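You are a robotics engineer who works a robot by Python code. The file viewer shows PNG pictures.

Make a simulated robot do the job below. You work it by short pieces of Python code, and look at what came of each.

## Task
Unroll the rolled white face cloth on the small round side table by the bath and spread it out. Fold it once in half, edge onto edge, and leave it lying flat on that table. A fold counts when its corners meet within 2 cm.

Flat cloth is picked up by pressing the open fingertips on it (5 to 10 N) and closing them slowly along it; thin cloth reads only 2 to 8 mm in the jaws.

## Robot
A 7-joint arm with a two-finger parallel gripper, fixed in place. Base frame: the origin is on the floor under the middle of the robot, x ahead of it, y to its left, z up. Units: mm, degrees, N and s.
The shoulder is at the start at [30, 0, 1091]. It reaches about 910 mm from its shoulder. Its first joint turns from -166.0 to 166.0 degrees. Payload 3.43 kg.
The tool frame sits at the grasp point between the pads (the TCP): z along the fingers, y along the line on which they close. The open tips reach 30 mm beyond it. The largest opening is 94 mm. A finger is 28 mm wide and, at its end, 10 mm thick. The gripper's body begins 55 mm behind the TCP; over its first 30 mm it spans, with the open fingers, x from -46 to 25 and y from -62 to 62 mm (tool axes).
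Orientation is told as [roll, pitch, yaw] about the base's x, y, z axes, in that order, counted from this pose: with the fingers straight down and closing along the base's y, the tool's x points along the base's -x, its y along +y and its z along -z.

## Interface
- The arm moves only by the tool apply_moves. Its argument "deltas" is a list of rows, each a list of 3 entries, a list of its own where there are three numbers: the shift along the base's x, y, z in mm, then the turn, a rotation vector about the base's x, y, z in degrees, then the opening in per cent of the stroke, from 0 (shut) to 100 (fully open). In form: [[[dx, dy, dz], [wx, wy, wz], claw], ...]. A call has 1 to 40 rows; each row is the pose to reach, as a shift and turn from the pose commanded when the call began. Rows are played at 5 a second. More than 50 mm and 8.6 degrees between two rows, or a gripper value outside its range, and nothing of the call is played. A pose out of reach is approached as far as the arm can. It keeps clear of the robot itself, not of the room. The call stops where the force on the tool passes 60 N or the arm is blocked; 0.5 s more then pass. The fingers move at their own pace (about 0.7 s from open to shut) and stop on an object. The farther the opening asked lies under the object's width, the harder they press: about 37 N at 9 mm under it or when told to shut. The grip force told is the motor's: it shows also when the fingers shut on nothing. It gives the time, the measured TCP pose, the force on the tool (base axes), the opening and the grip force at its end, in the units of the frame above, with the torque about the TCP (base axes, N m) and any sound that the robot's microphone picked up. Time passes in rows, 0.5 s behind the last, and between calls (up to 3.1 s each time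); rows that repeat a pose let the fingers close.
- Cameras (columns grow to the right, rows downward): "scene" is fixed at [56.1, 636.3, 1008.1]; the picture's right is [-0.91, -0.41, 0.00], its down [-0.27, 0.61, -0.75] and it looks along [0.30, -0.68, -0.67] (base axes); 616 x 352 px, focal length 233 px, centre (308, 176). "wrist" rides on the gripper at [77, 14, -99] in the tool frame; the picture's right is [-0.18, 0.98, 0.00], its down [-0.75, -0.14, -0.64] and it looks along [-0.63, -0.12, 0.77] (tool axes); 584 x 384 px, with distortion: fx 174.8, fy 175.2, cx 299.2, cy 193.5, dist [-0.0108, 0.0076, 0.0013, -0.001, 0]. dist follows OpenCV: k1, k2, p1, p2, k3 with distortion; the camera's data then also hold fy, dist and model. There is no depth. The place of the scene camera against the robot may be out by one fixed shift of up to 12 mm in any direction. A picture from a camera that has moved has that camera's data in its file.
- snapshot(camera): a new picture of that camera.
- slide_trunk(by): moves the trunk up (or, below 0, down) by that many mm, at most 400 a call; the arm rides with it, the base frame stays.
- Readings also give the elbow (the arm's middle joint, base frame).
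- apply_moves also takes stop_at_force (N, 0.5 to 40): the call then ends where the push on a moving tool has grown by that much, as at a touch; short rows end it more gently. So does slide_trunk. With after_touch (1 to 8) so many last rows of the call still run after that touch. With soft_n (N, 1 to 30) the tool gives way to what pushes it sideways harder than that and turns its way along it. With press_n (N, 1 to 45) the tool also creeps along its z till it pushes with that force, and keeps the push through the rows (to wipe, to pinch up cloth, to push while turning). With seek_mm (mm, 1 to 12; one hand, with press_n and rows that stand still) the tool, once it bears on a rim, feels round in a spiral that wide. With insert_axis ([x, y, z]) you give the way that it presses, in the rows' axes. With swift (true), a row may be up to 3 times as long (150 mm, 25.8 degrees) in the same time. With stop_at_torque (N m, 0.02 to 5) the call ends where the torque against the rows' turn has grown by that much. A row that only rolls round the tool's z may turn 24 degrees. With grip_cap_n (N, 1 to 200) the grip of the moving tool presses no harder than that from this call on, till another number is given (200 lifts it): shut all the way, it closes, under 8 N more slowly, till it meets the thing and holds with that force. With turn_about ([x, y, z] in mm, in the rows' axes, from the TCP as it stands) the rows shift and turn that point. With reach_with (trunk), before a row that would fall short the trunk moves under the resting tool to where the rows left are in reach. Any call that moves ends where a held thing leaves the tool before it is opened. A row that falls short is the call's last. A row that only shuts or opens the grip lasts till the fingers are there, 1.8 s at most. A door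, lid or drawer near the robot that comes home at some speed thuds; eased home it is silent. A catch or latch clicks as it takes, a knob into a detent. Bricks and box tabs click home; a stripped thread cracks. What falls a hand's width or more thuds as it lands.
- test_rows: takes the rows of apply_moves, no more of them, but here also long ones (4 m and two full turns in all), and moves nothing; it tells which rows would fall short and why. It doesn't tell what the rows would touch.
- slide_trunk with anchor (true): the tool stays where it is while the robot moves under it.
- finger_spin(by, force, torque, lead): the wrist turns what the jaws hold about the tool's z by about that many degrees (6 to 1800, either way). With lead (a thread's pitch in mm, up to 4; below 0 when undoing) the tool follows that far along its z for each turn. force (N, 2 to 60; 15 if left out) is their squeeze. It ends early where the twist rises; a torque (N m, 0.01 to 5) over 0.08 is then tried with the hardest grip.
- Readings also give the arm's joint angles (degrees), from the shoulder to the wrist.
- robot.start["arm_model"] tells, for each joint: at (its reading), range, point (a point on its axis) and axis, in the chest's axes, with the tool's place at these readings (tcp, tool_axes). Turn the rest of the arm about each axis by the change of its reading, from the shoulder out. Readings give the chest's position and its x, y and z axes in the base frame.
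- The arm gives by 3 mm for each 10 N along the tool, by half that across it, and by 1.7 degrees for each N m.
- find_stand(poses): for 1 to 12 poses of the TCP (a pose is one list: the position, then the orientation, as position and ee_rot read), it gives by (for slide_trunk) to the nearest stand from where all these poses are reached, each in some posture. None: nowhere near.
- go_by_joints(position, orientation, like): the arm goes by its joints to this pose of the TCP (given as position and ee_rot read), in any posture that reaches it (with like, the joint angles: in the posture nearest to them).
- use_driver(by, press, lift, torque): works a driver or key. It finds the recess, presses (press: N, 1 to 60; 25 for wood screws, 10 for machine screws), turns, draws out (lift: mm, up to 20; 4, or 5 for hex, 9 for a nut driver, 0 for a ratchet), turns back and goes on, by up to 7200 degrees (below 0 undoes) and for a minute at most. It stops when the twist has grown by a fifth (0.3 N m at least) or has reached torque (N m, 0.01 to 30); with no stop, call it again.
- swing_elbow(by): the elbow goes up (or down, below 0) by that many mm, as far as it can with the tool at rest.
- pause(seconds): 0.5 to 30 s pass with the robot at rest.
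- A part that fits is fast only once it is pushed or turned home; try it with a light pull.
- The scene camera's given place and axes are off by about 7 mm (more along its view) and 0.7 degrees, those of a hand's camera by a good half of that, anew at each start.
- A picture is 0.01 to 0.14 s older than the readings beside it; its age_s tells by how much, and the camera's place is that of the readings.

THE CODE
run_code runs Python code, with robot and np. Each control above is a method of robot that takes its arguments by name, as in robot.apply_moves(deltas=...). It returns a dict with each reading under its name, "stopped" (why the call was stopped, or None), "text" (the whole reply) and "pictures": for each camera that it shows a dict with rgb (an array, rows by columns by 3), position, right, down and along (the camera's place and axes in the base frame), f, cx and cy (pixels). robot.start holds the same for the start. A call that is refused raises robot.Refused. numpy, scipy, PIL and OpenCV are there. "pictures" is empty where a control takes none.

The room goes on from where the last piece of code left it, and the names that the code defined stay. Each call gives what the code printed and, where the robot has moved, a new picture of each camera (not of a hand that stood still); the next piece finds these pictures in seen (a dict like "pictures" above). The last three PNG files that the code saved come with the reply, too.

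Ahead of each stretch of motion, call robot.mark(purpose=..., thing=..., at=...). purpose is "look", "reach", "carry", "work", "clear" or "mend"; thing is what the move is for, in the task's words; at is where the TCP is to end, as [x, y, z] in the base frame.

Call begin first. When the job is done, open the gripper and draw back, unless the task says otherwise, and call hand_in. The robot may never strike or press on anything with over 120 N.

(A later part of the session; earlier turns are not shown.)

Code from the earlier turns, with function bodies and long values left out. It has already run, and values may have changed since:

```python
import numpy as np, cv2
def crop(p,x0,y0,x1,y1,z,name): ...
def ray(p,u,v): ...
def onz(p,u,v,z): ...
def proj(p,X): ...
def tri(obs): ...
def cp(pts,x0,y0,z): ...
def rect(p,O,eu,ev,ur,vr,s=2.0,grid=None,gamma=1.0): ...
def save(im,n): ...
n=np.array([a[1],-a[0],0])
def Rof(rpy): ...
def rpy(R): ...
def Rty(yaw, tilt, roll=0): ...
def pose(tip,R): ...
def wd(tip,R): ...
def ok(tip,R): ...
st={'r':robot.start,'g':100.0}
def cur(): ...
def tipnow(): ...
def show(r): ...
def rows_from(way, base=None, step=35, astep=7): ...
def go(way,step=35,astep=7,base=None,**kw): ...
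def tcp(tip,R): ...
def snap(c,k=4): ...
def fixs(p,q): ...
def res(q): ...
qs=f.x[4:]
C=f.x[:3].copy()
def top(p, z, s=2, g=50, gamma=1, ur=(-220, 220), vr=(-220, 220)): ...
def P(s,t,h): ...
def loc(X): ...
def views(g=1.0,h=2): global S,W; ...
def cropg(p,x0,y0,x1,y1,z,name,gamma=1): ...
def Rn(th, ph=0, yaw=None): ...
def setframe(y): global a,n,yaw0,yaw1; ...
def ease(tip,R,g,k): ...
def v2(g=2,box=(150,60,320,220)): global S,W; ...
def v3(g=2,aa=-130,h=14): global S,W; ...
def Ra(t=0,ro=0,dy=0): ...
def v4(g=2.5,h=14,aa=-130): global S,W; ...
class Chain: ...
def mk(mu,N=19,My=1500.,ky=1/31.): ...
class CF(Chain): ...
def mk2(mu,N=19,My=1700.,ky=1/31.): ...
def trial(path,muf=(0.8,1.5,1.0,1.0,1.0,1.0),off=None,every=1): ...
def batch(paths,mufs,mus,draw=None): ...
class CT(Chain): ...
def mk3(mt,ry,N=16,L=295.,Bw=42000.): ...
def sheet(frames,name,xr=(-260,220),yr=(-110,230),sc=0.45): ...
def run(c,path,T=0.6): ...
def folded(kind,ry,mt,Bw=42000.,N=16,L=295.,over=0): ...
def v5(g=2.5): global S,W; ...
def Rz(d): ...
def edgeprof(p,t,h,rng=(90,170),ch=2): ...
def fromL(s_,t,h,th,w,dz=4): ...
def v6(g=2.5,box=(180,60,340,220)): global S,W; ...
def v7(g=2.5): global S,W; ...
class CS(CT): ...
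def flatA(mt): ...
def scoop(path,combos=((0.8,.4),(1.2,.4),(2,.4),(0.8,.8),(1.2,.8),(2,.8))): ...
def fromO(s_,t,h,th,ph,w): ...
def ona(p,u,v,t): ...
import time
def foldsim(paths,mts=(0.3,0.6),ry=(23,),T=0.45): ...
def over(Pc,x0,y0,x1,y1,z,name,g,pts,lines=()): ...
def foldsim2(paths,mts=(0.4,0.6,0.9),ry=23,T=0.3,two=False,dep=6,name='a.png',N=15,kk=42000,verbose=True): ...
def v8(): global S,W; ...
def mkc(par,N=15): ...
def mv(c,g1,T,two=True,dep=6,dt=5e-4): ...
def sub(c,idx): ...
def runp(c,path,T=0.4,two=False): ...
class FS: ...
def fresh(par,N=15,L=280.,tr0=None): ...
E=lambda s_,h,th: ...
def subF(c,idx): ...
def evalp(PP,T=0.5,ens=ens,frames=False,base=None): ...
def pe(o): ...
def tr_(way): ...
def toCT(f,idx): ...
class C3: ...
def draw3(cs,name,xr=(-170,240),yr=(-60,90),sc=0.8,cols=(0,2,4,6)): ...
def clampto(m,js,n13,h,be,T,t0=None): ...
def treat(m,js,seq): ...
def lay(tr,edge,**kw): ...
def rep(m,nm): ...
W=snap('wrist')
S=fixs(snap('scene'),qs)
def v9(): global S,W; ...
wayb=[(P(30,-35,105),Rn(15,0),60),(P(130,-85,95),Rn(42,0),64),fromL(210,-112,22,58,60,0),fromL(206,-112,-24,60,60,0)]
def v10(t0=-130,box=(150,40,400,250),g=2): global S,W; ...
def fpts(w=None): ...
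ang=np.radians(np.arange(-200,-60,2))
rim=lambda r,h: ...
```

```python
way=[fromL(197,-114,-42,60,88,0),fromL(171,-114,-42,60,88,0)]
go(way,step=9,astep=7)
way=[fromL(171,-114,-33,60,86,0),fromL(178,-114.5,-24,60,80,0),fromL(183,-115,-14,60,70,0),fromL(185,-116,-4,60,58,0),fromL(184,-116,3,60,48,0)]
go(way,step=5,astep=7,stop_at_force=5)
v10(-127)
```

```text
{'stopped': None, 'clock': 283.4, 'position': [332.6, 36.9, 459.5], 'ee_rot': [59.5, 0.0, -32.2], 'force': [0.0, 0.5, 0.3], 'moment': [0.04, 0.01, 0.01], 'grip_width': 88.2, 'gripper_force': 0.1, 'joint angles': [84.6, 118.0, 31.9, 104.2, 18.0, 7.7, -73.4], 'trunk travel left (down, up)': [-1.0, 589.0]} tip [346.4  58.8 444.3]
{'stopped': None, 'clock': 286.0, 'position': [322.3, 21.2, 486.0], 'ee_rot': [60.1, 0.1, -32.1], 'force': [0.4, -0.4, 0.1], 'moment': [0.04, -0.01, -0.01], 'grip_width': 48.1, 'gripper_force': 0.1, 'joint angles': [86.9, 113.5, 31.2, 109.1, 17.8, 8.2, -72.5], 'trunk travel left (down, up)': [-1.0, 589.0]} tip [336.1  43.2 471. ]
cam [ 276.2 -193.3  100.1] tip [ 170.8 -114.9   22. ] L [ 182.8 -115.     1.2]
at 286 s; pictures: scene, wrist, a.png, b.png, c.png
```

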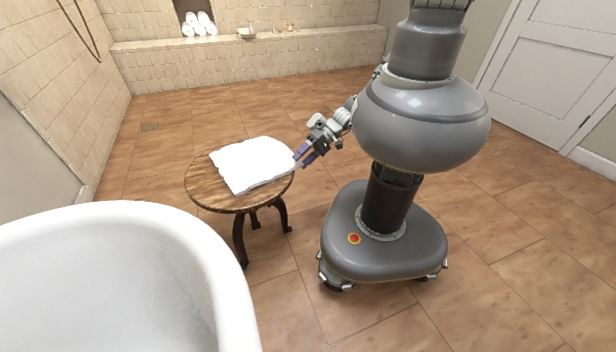

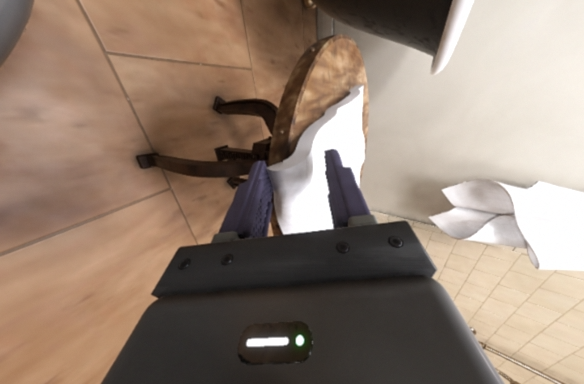

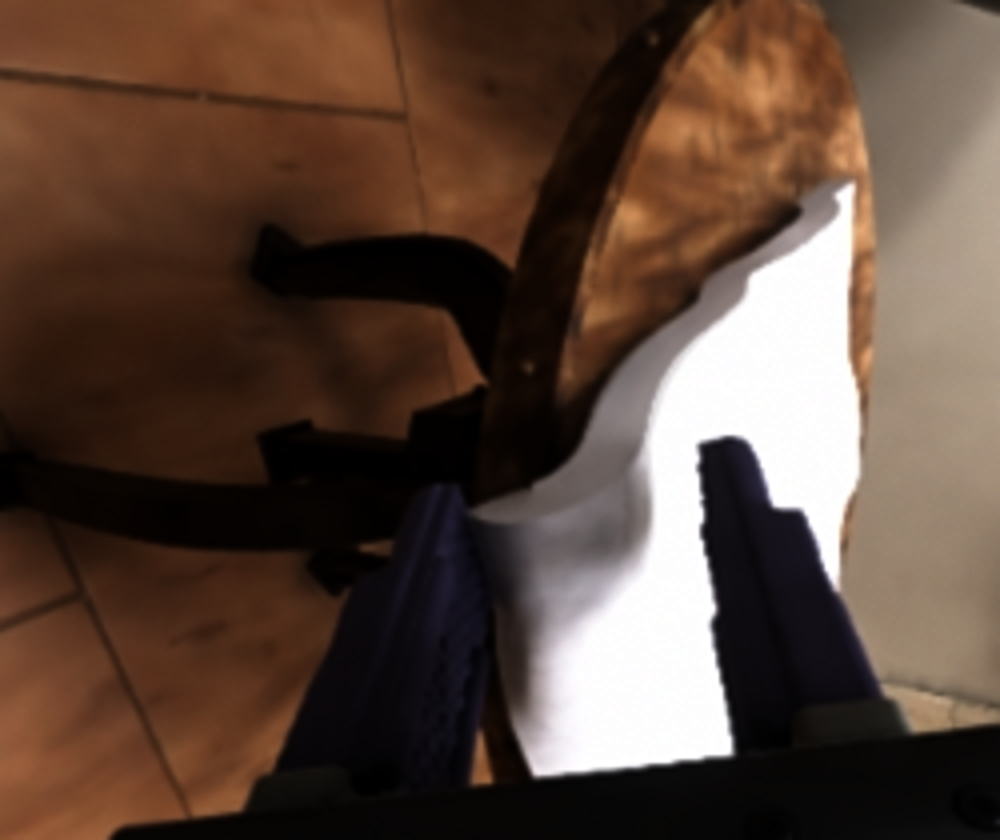

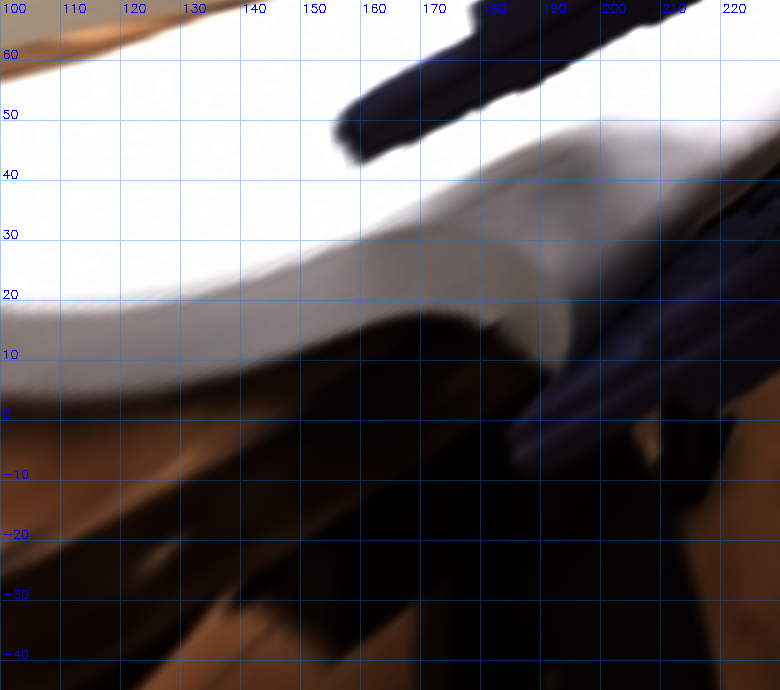

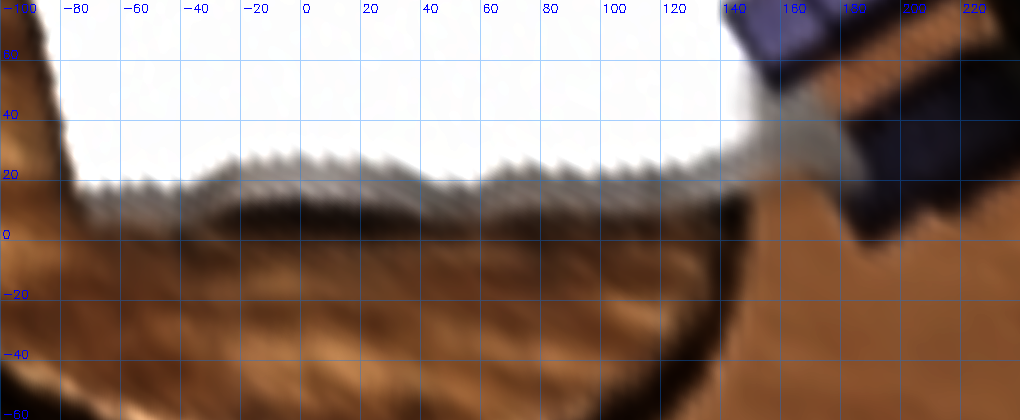

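```python
way=[fromL(182.5,-116,12,65,46,0),fromL(178.5,-116,24,71,42,0)]
print(robot.test_rows(deltas=rows_from(way,None,45,8))['text'])
go(way,step=5,astep=4)
v10(-127)
```

```text
every row is in reach
{'stopped': None, 'clock': 287.8, 'position': [320.5, 19.1, 502.5], 'ee_rot': [71.2, 0.0, -31.8], 'force': [-0.3, 0.0, 1.8], 'moment': [0.02, 0.01, 0.0], 'grip_width': 41.5, 'gripper_force': 0.1, 'joint angles': [90.4, 115.2, 30.4, 105.5, 16.2, 22.0, -73.6], 'trunk travel left (down, up)': [-1.0, 589.0]} tip [335.5  43.2 492.8]
cam [ 288.3 -194.2  100.5] tip [ 171.2 -115.5   43.8] L [ 177.9 -115.5   24.2]
at 288 s; pictures: scene, wrist, a.png, b.png, c.png
```

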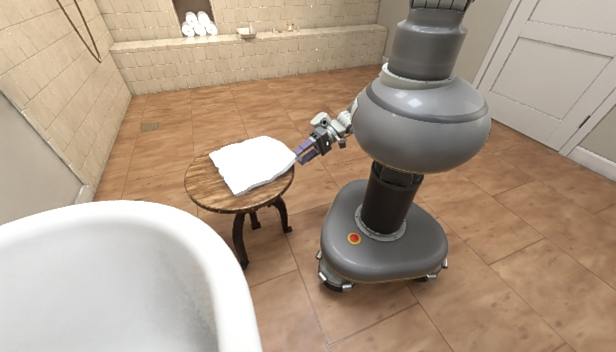

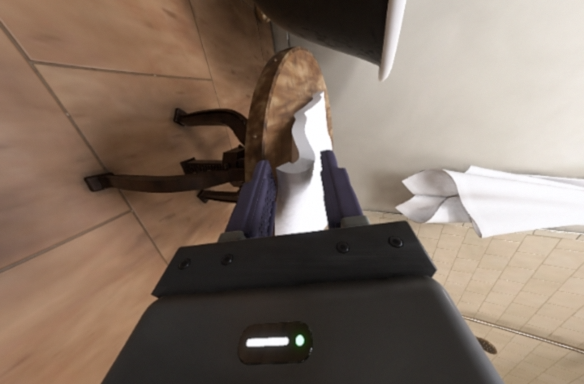

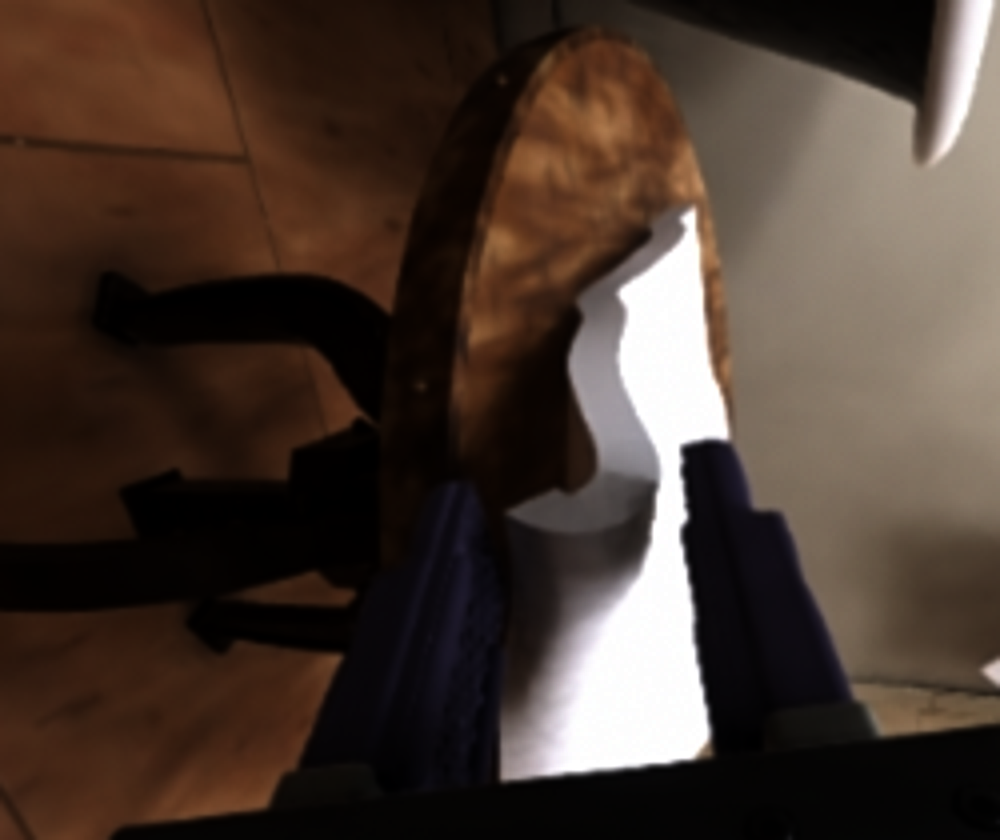

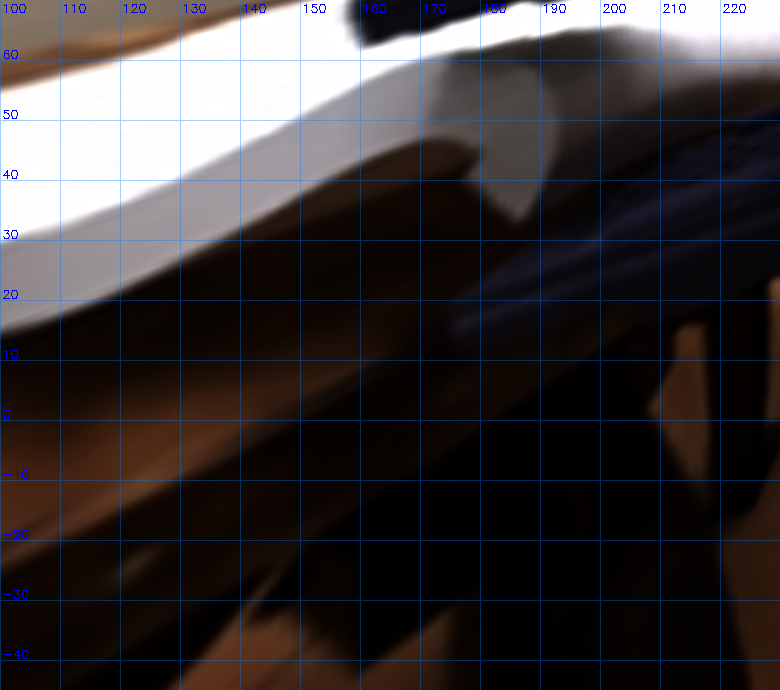

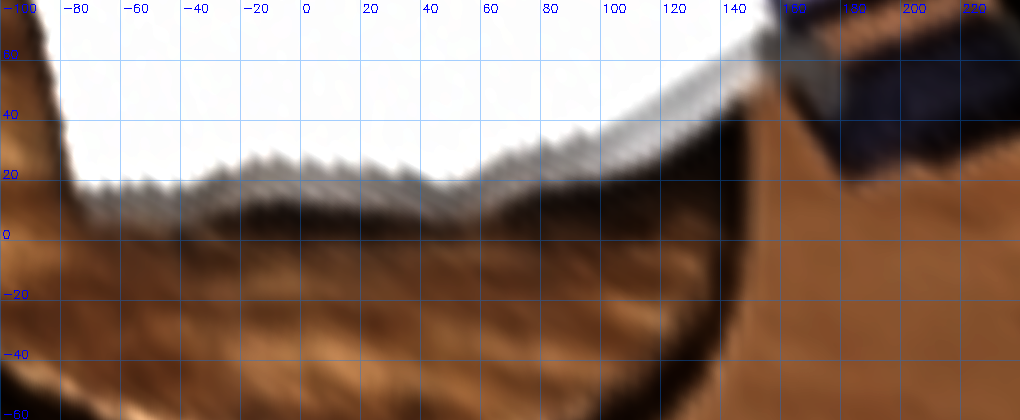

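```python
class FG(FS):
    # chain + two fingers; G=(Ln,Lh,theta,w) per batch; L = tip corner of the +n pad
    rim=160.
    def setup(s,muf): s.muf=np.array(muf,float)[:,None];s.ff=[np.zeros((s.B,3*s.N-2)) for _ in range(3)];s.pl=[None]*3;s.G=None
    def step(s,dt,pin=None):
        z=s.z;e=z[:,1:]-z[:,:-1];p=np.concatenate([z,z[:,:-1]+e/3,z[:,:-1]+2*e/3],1);f=np.zeros_like(p);N=s.N
        for k in range(3):
            if k<2:
                if s.G is None: continue
                th=np.radians(s.G[:,2:3]);up=np.sin(th)+1j*np.cos(th);ny=-np.cos(th)+1j*np.sin(th);L=s.G[:,:1]+1j*s.G[:,1:2]
                r=(p-L)/up;lo=r.real+1j*(r.imag)   # real: depth, imag: along closing axis toward the other finger
                if k==1: lo=lo-1j*s.G[:,3:4]
                q=np.maximum(lo.real,1.5)+1j*(np.clip(lo.imag,-8.5,-1.5) if k==0 else np.clip(lo.imag,1.5,8.5));rad=8.5;mu=s.muf;rot=up
            else:
                lo=p;q=np.minimum(p.real,s.rim-3)+1j*np.clip(p.imag,-20,-3);rad=10;mu=s.mu;rot=1
            dd=lo-q;dn=np.abs(dd)+1e-9;nr=dd/dn;fn=4*np.maximum(0,rad-dn)
            if s.pl[k] is None: s.pl[k]=lo
            dl=(lo-s.pl[k])*nr.conj();s.pl[k]=lo;fn=np.maximum(0,fn-0.004*dl.real/dt*(fn>0))
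            s.ff[k]=np.clip(s.ff[k]-4*dl.imag,-mu*fn,mu*fn);f+=(fn+1j*s.ff[k])*nr*rot
        F=f[:,:N].copy();f1=f[:,N:2*N-1];f2=f[:,2*N-1:];F[:,:-1]+=f1*2/3+f2/3;F[:,1:]+=f1/3+f2*2/3
        s.v+=dt*F*s.im;s.z=s.z+1000j;FS.step(s,dt,{i:v+1000j for i,v in pin.items()} if pin else None);s.z=s.z-1000j
    def gto(s,G1,T,dt=5e-4):
        G1=np.broadcast_to(np.array(G1,float),(s.B,4));G0=s.G.copy();K=int(T/dt)
        for k in range(1,K+1): s.G=G0+(G1-G0)*k/K;s.step(dt)
def drawG(frs,name,xr=(90,240),yr=(-45,95),sc=1.1):
    w=int((xr[1]-xr[0])*sc);h=int((yr[1]-yr[0])*sc);T=lambda z:(int((z.real-xr[0])*sc),int((yr[1]-z.imag)*sc));cols=[]
    for Z,G in frs:
        ims=[]
        for b in range(len(Z)):
            im=np.full((h,w,3),255,np.uint8);cv2.rectangle(im,T(complex(-195,0)),T(complex(FG.rim,-22)),(200,150,90),-1);cv2.rectangle(im,(0,0),(w-1,h-1),(220,220,220),1)
            pts=np.array([T(z) for z in Z[b]],np.int32);cv2.polylines(im,[pts],False,(170,170,230),int(14*sc));cv2.polylines(im,[pts],False,(0,0,0),1)
            if G is not None:
                th=np.radians(G[b,2]);up=np.sin(th)+1j*np.cos(th);L=G[b,0]+1j*G[b,1]
                for o_ in(-10,G[b,3]): cv2.polylines(im,[np.array([T(L+up*(d+1j*(o_+y))) for d,y in((0,0),(50,0),(50,10),(0,10))],np.int32)],True,(60,0,120),2)
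            ims.append(im)
        cols.append(np.vstack(ims))
    save(np.hstack(cols),name)
def cornerstate(combos):
    B=len(combos);ang=np.radians([0,0,10,0,-10,-5,8,15,10,15,25,29,22,-60]);z=np.concatenate([[0],np.cumsum(20*np.exp(1j*ang))]);z=z-z[-1].real+182+7j
    tr=np.tile(np.radians([-15,20,-30,-20,-21,20,25,-30,-28,-32,-50,-55,-95.]),(B,1))
    c=FG(np.tile(np.stack([z.real,z.imag],1),(B,1,1)),tr,[1]*B,[x[1] for x in combos],[80000]*B,20.);c.setup([x[0] for x in combos])
    z0=c.z[:,-1].copy()
    for k in range(600): c.step(5e-4,{14:z0+(181.5+33j-z0)*min(1,k/300),0:c.z[:,0].real+7j})
    c.G=np.tile([178,24.2,71,42.],(B,1));c.gto(c.G,0.3);return c
combos=[(0.8,21),(1.2,21),(2,21),(1.2,18)]
def Lfrom(en,eh,th,w,dep=8):
    t=np.radians(th);up=np.sin(t)+1j*np.cos(t);L=en+1j*eh-up*(dep+7j);return (L.real,L.imag,th,w)
def tryp(path,name='a.png',T=0.3,rel=True):
    c=cornerstate(combos);frs=[(c.z.copy(),c.G.copy())]
    for g in path:
        c.gto(g,T);frs.append((c.z.copy(),c.G.copy()))
    drawG(frs,name,sc=min(1.3,1250/150/len(frs)));print(np.degrees(c.tr[:,-4:]).round().tolist());return c
pth=[Lfrom(184,30,62,34),Lfrom(188,26,48,32),Lfrom(192,22,35,29),Lfrom(194,22,25,22),Lfrom(192,25,20,13),Lfrom(180,32,0,13)]
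c=tryp(pth)
```

```text
[[-32.0, -50.0, -55.0, -95.0], [-32.0, -50.0, -55.0, -95.0], [-32.0, -50.0, -24.0, -95.0], [-32.0, -50.0, -55.0, -95.0]]
at 288 s; pictures: a.png
```

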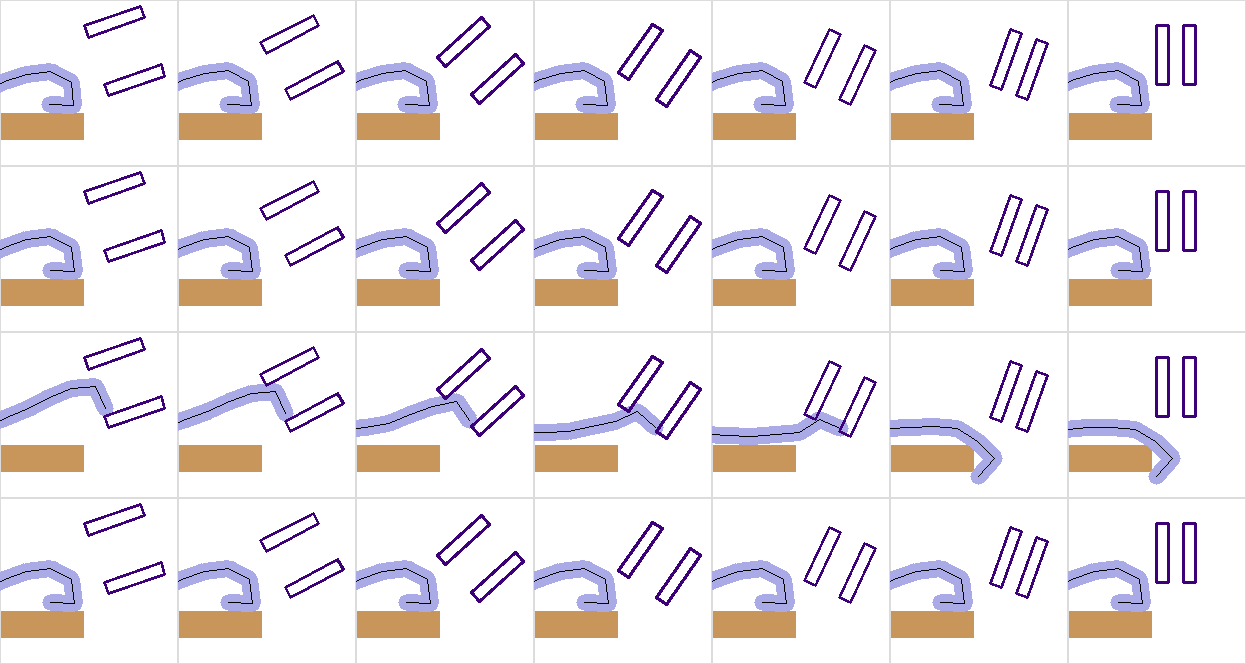

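```python
def fixw(W):
    W=dict(W);W['cx']=W['cx']-3.5;W['cy']=W['cy']+1.8;return W
Ws=[snap('wrist') for i in range(3)];W=dict(Ws[0]);W['rgb']=np.mean([x['rgb'] for x in Ws],0).round().astype(np.uint8);W2=fixw(W)
p,R=cur();tp=tipnow();w=st['r']['grip_width']
ln=[([tp-R[:,2]*d+R[:,0]*x_-R[:,1]*w/2 for x_ in(-12,12)],(255,0,0) if d==0 else(0,200,0)) for d in(0,10,20,30)]+[([tp-R[:,2]*d+R[:,0]*x_+R[:,1]*w/2 for x_ in(-12,12)],(255,0,0) if d==0 else(0,200,0)) for d in(0,10,20,30)]
over(W2,240,130,350,240,9,'a.png',0.8,[],ln)
over(S,280,140,325,180,20,'b.png',2.5,[],ln)
save(np.hstack([rect(W2,P(0,t,0),n,[0,0,1],(130,215),(5,80),7,10,1.3) for t in(-127,-122)]),'c.png')
```

```text
at 288 s; pictures: a.png, b.png, c.png
```

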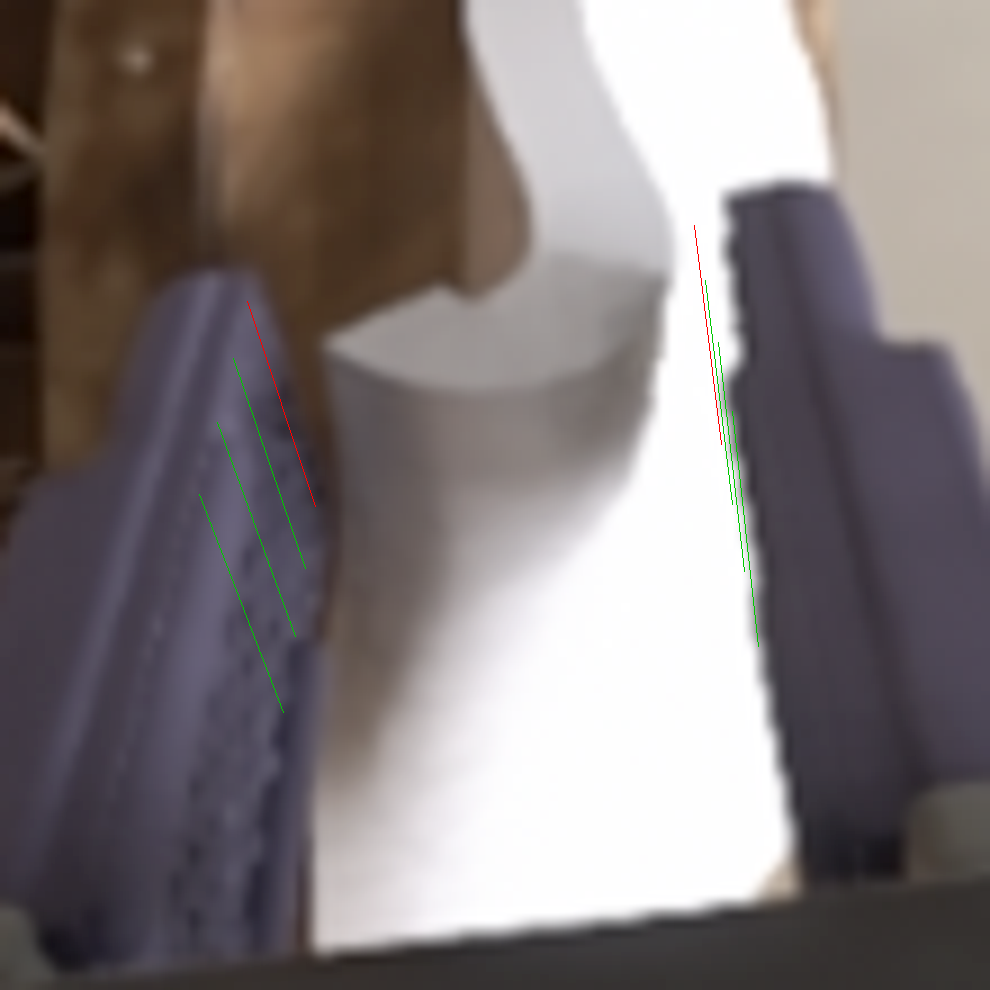

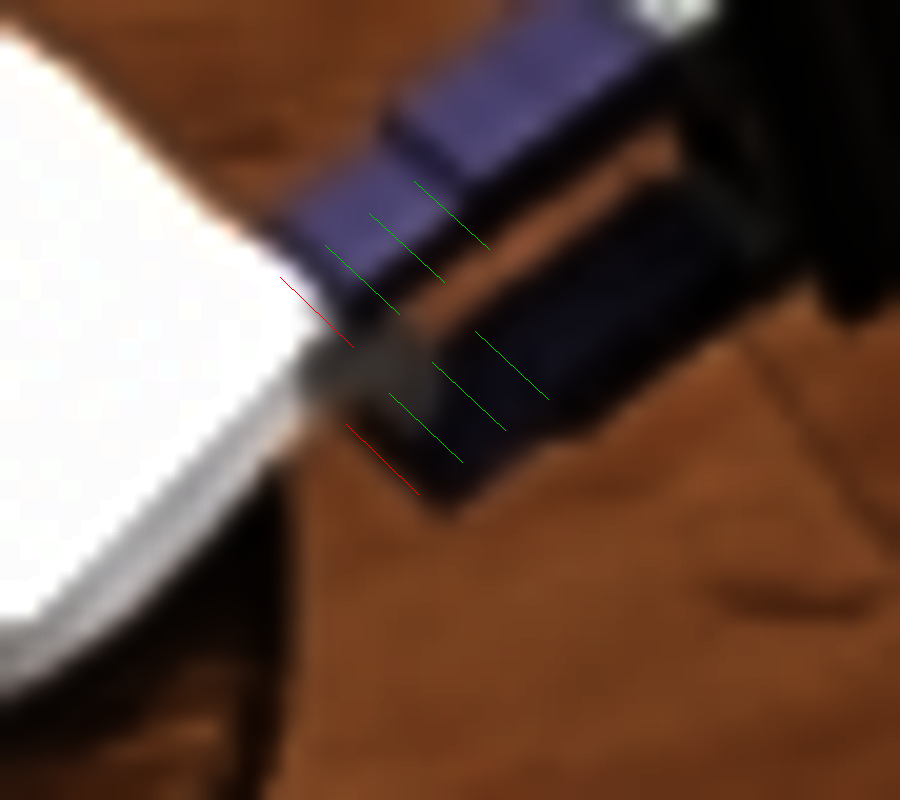

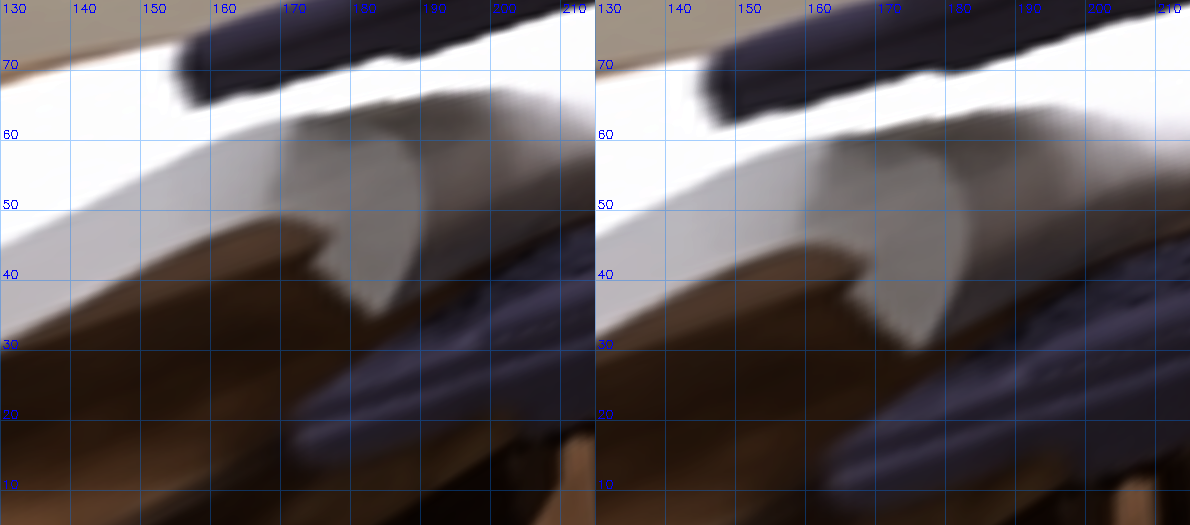

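```python
save(top(S,449+12,2.2,25,2,ur=(-100,250),vr=(-200,200)),'b.png');cropg(S,200,120,330,205,8,'a.png',4)
```

```text
at 288 s; pictures: b.png, a.png
```

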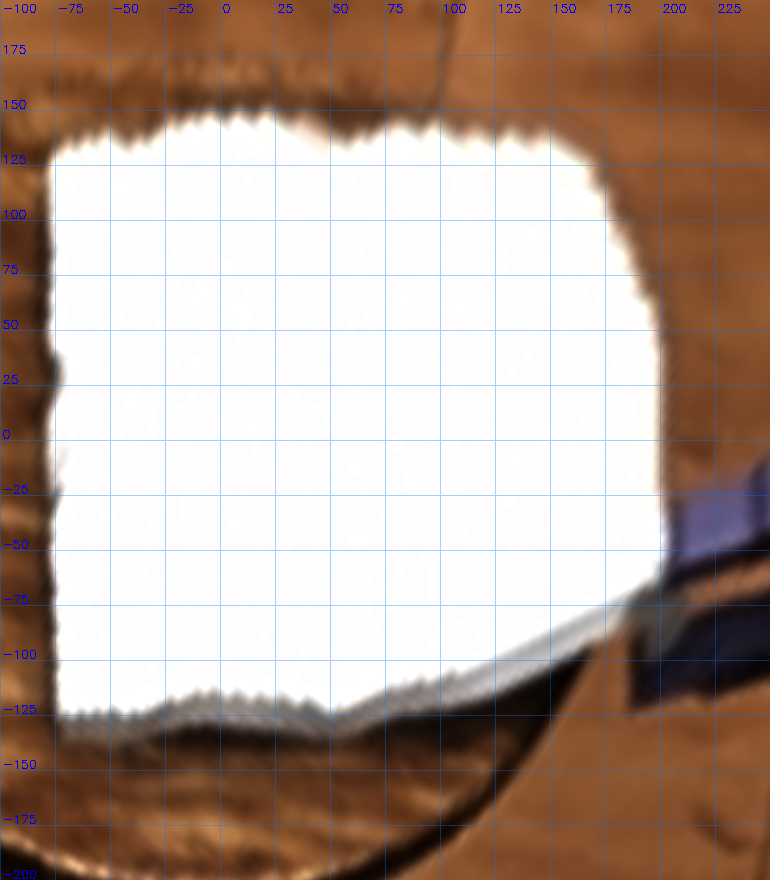

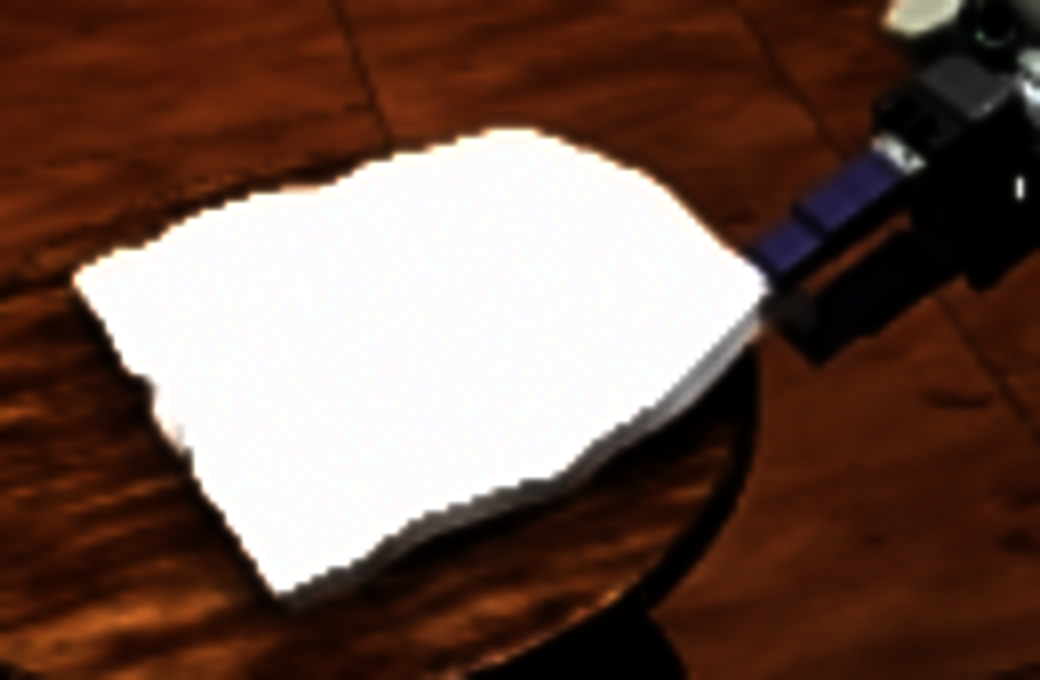

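```python
def cornerstate(combos,show_=False):
    B=len(combos);ang=np.radians([0,0,10,0,-10,-5,0,5,0,-5,0,15,15,-37]);z=np.concatenate([[0],np.cumsum(20*np.exp(1j*ang))]);z=z-z[-1].real+187+7j
    tr=np.tile(np.radians([-15,20,-30,-20,-21,20,25,-30,-28,-32,-50,-55,-90.]),(B,1));tr[:,-1]=np.radians([x[2] for x in combos])
    c=FG(np.tile(np.stack([z.real,z.imag],1),(B,1,1)),tr,[1]*B,[x[1] for x in combos],[70000]*B,20.);c.setup([x[0] for x in combos])
    z0=c.z[:,-1].copy();c.G=np.tile([184,1.5,60,48.],(B,1));L=184+1.5j;up=np.exp(1j*np.radians(30));tg=L+up*(np.array([x[3] for x in combos])+6.2j)
    for k in range(700): c.step(5e-4,{14:z0+(tg-z0)*min(1,k/300),0:c.z[:,0].real+7j})
    c.gto(c.G,0.2);frs=[(c.z.copy(),c.G.copy())]
    for g in[(182.5,12,65,46),(177.9,24.2,71,42),(177.9,24.2,71,42)]: c.gto(g,0.3);frs.append((c.z.copy(),c.G.copy()))
    if show_: drawG(frs,'a.png',sc=0.9)
    return c
def seat(c):
    th=np.radians(c.G[:,2]);up=np.sin(th)+1j*np.cos(th);L=c.G[:,0]+1j*c.G[:,1];return (c.z[:,-1]-L)/up,(c.z[:,-2]-L)/up
combos=[(m,ry,r,d) for m in(1.2,1.6,2.2) for ry,r in((21,-80),(21,-95),(18,-95)) for d in(8,)]
c=cornerstate(combos,True);print(np.round(seat(c),1).T,np.degrees(c.th[:,-2:]).round())
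```

```text
[[-25.1-37.9j -15.6-20.3j]
 [-25. -37.2j -13.4-20.9j]
 [-25.3-37.8j -13.9-21.4j]
 [-25.1-37.9j -15.5-20.4j]
 [-24.9-37.1j -13.5-20.7j]
 [-25.3-37.8j -14. -21.3j]
 [-25.1-38.j  -15.5-20.5j]
 [-24.9-36.9j -13.6-20.5j]
 [-25.3-37.7j -14. -21.2j]] [[-26. -69.]
 [-20. -81.]
 [-22. -77.]
 [-26. -69.]
 [-20. -81.]
 [-22. -77.]
 [-26. -69.]
 [-20. -81.]
 [-22. -77.]]
at 288 s; pictures: a.png
```

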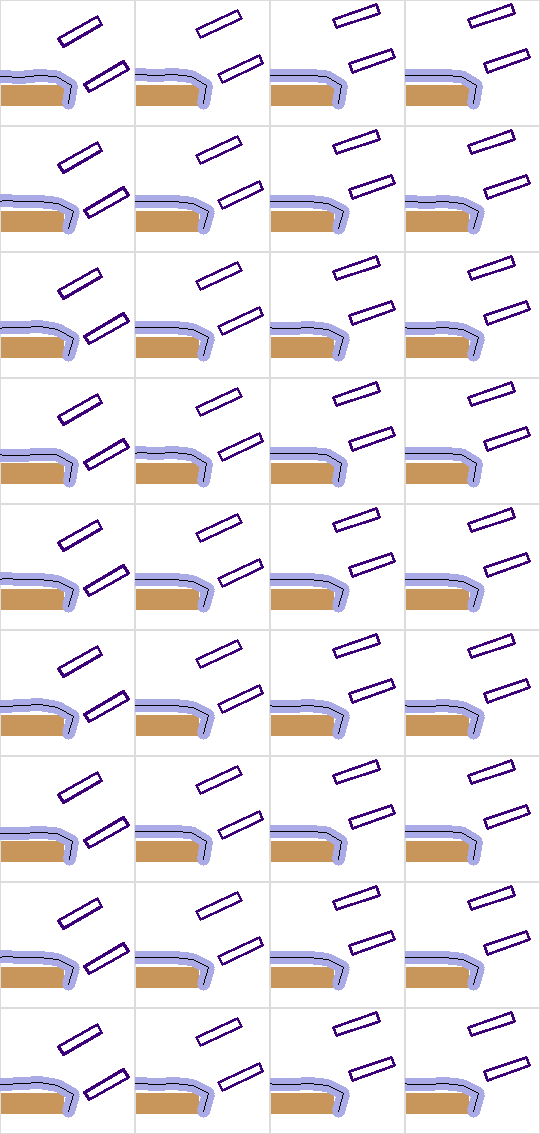

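```python
class C3F(C3):
    Gf=None;muf=1.5
    def step(s,dt=7e-4):
        if s.Gf is not None:
            Ln,Lt,Lh,th,w=s.Gf;th=np.radians(th);A=np.array([[np.sin(th),0,np.cos(th)],[0,1,0],[-np.cos(th),0,np.sin(th)]])
            p=s.Sf@s.x;lo=(p-[Ln,Lt,Lh])@A.T;f=np.zeros_like(p)
            for k in range(2):
                l_=lo-[0,0,w*k];q=np.stack([np.maximum(l_[:,0],1.5),np.clip(l_[:,1],-12,12),np.clip(l_[:,2],-8.5,-1.5) if k==0 else np.clip(l_[:,2],1.5,8.5)],1)
                dd=l_-q;dn=np.sqrt((dd*dd).sum(1))+1e-9;nr=dd/dn[:,None];fn=6*np.maximum(0,8.5-dn)
                if s.pl[k] is None: s.pl[k]=l_
                dl=l_-s.pl[k];s.pl[k]=l_;fn=np.maximum(0,fn-0.004*(dl*nr).sum(1)/dt*(fn>0))
                ft=s.ff[k]-6*dl;ft-=(ft*nr).sum(1)[:,None]*nr;mm=np.sqrt((ft*ft).sum(1))+1e-9;s.ff[k]=ft*np.minimum(1,s.muf*fn/mm)[:,None];f+=fn[:,None]*nr+s.ff[k]
            s.v+=dt*9810*(s.SfT@(f@A))
        C3.step(s,dt)
    def fingers(s,G):
        import scipy.sparse as sp
        I=s.I;rows=[]
        for i in range(10,15):
            for j in range(14):
                rows.append({I(i,j):1.})
                if i<14:
                    for u in(1/3,2/3): rows.append({I(i,j):1-u,I(i+1,j):u})
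                if j<13: rows.append({I(i,j):.5,I(i,j+1):.5})
                if i<14 and j<13: rows.append({I(i,j):.5,I(i+1,j+1):.5})
        M=sp.lil_matrix((len(rows),210))
        for k,r_ in enumerate(rows):
            for c_,v_ in r_.items(): M[k,c_]=v_
        s.Sf=M.tocsr();s.SfT=s.Sf.T.tocsr();s.Gf=np.array(G,float);s.pl=[None]*2;s.ff=[np.zeros((len(rows),3)) for _ in range(2)]
    def gto(s,G,T):
        G0=s.Gf.copy();K=int(T/7e-4);s.pin=None
        for k in range(1,K+1): s.Gf=G0+(np.array(G)-G0)*k/K;s.step()
def draw3f(rowsS,name,xr=(100,235),yr=(-50,90),sc=1.3,cols=(6,3,1,0)):
    w=int((xr[1]-xr[0])*sc);h=int((yr[1]-yr[0])*sc);T=lambda z:(int((z.real-xr[0])*sc),int((yr[1]-z.imag)*sc));R_=[]
    for row in rowsS:
        ims=[]
        for G,Gf in row:
            im=np.full((h,w,3),255,np.uint8);cv2.rectangle(im,T(-195+0j),T(195-22j),(240,220,190),-1);cv2.rectangle(im,T(-195+0j),T(145-22j),(200,150,90),-1);cv2.rectangle(im,(0,0),(w-1,h-1),(200,200,200),1)
            for j,col in zip(cols,[(0,0,0),(0,0,255),(0,160,0),(255,0,0)]): cv2.polylines(im,[np.array([T(p[0]+1j*p[2]) for p in G[:,j]],np.int32)],False,col,1,cv2.LINE_AA)
            if Gf is not None:
                th=np.radians(Gf[3]);up=np.sin(th)+1j*np.cos(th);L=Gf[0]+1j*Gf[2]
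                for o_ in(-10,Gf[4]): cv2.polylines(im,[np.array([T(L+up*(d+1j*(o_+y))) for d,y in((0,0),(50,0),(50,10),(0,10))],np.int32)],True,(60,0,120),1)
            ims.append(im)
        R_.append(np.hstack(ims))
    save(np.vstack(R_),name)
trC=np.radians([-15,20,-30,-20,-21,15,20,-35,-28,-32,-50,-58,-85.])
def replay(muf,tr=trC,edge=203,kd=4,kk=70000,ry=21):
    m=C3F(tr,n0=edge-280,kd=kd,kk=kk,ry=ry);m.muf=muf;m.rest(0.2);m.fingers((171,-117,-45,60,88));fr=[(m.G.copy(),m.Gf.copy())];e0=m.G[14,0].round()
    for g in[(171,-117,-33,60,86),(178,-117.5,-24,60,80),(183,-118,-14,60,70),(185,-118,-4,60,58),(183.5,-118,1.5,60,48),(183.5,-118,1.5,60,48)]: m.gto(g,0.13)
    fr.append((m.G.copy(),m.Gf.copy()));e1=m.G[13:,0].round()
    for g in[(182.5,-118,12,65,46),(177.9,-118,24.2,71,42),(177.9,-118,24.2,71,42)]: m.gto(g,0.2)
    fr.append((m.G.copy(),m.Gf.copy()));print(muf,e0,e1[:,[0,2]].tolist(),m.G[13:,0][:,[0,2]].round().tolist());return m,fr
t0=time.time();ms=[replay(mu) for mu in(0.7,1.0,1.5,2.5)];print(time.time()-t0)
draw3f([f for _,f in ms],'a.png',sc=1.6)
```

```text
0.7 [ 182. -126.  -20.] [[178.0, 32.0], [187.0, 14.0]] [[171.0, 53.0], [182.0, 38.0]]
1.0 [ 182. -126.  -20.] [[178.0, 33.0], [189.0, 16.0]] [[171.0, 53.0], [184.0, 39.0]]
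1.5 [ 182. -126.  -20.] [[178.0, 33.0], [191.0, 17.0]] [[172.0, 53.0], [186.0, 40.0]]
2.5 [ 182. -126.  -20.] [[179.0, 33.0], [192.0, 18.0]] [[172.0, 52.0], [188.0, 41.0]]
12.182331085205078
at 288 s; pictures: a.png
```

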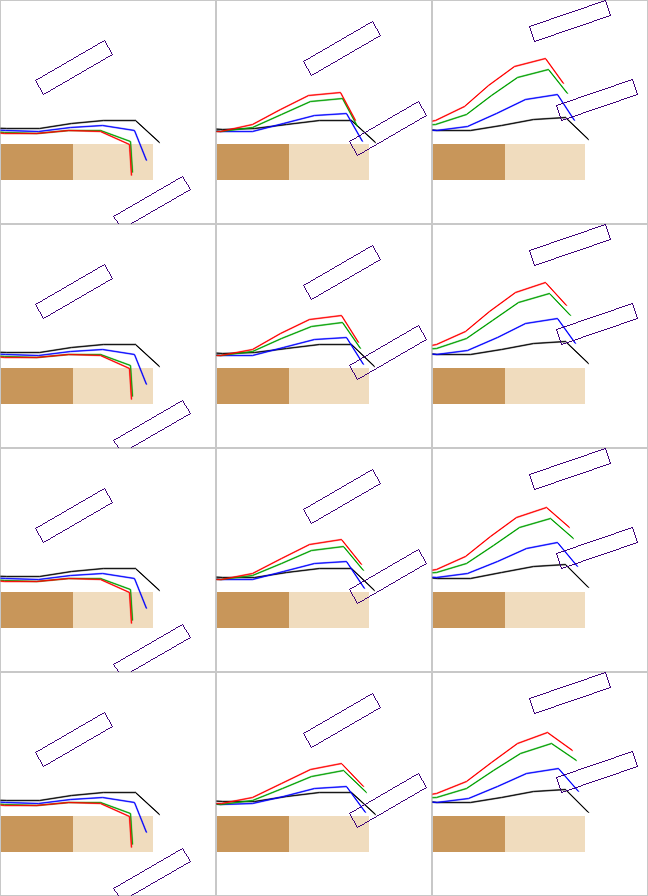

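```python
way=[fromL(184,-116,11,70,48,0),fromL(188,-116,-4,68,58,0),fromL(190,-116,-18,66,68,0),fromL(203,-116,-30,64,78,0),fromL(224,-114,-12,60,84,0),fromL(226,-108,30,52,88,0)]
robot.mark(purpose='mend',thing='curled corner of the face cloth: set it down',at=tcp(way[-1][0],way[-1][1]))
print(robot.test_rows(deltas=rows_from(way,None,45,8))['text'])
go(way,step=11,astep=6)
v9()
```

```text
every row is in reach
{'stopped': None, 'clock': 291.3, 'position': [314.3, -5.9, 533.0], 'ee_rot': [51.9, -0.2, -32.2], 'force': [0.1, -0.2, -0.2], 'moment': [0.02, 0.01, 0.03], 'grip_width': 87.8, 'gripper_force': 0.1, 'joint angles': [86.1, 102.7, 32.9, 120.8, 19.5, -1.9, -68.2], 'trunk travel left (down, up)': [-1.0, 589.0]} tip [326.9  14.  514.5]
cam [ 293.5 -186.4  156.4] tip [ 200.5 -107.2   65.5]
at 291 s; pictures: scene, wrist, a.png, b.png, c.png
```

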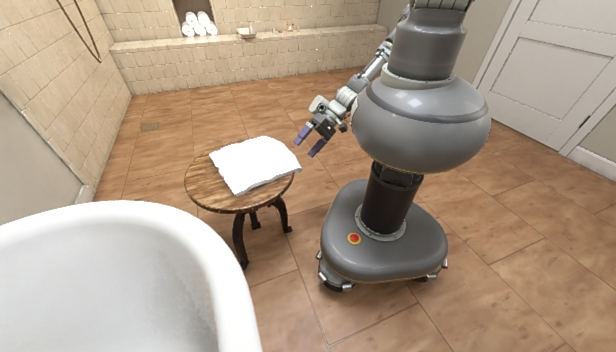

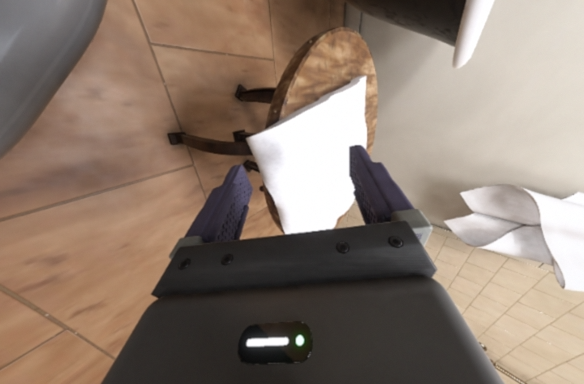

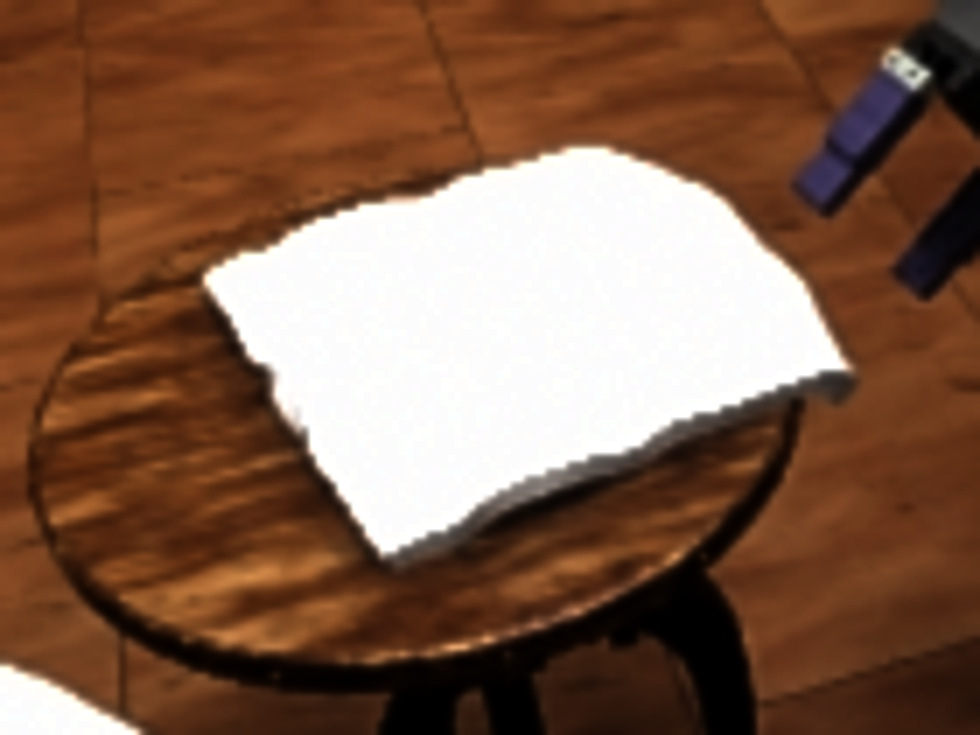

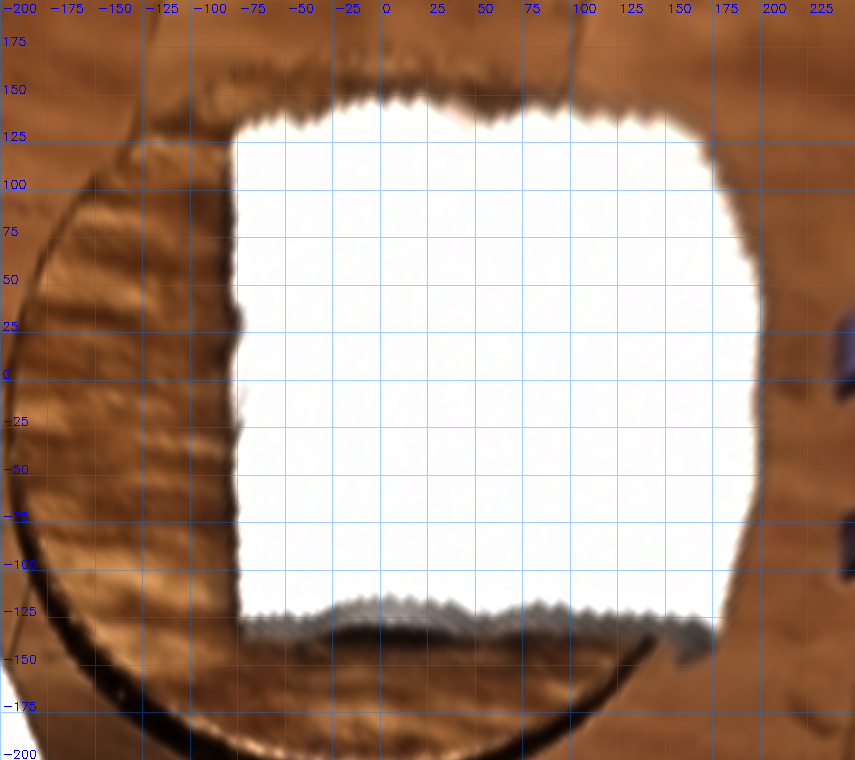

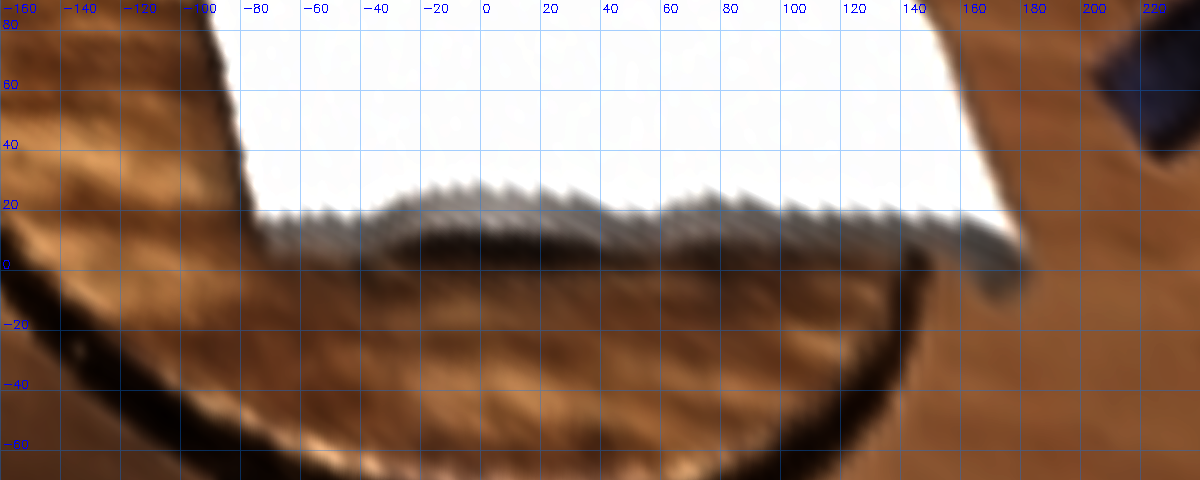

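```python
way=[(P(110,-62,88),Rn(28,0),45),(P(0,-12,68),Rn(5,0),5),(P(-42,0,34),Rn(0,0),0),(P(-42,0,15),Rn(0,0),0,2)]
robot.mark(purpose='mend',thing='face cloth: slide it fully onto the table',at=tcp(P(-102,0,12),Rn(0,0)))
go(way,step=26,astep=7)
way=[(P(-42,0,15),Rn(0,0),0,3),(P(-102,0,15),Rn(0,0),0,9),(P(-102,0,15),Rn(0,0),0,1)]
go(way,step=26,press_n=5)
v9()
```

```text
{'stopped': None, 'clock': 294.7, 'position': [544.5, 164.2, 493.8], 'ee_rot': [0.0, 0.2, -32.0], 'force': [0.8, 0.8, -0.1], 'moment': [0.01, 0.0, 0.03], 'grip_width': 12.0, 'gripper_force': 0.4, 'joint angles': [11.4, 98.6, 50.1, 70.4, 95.9, -49.6, -88.0], 'trunk travel left (down, up)': [-1.0, 589.0]} tip [544.4 164.3 463.8]
{'stopped': None, 'clock': 297.9, 'position': [579.0, 212.6, 491.6], 'ee_rot': [0.1, -0.1, -32.0], 'force': [-0.7, -1.0, 4.4], 'moment': [-0.05, -0.02, 0.01], 'grip_width': 0.0, 'gripper_force': 0.1, 'joint angles': [2.3, 103.0, 54.6, 53.9, 100.8, -53.9, -95.7], 'trunk travel left (down, up)': [-1.0, 589.0]} tip [579.1 212.6 461.6]
cam [-116.4  -76.4  143.2] tip [-101.6    1.4   12.6]
at 299 s; pictures: scene, wrist, a.png, b.png, c.png
```

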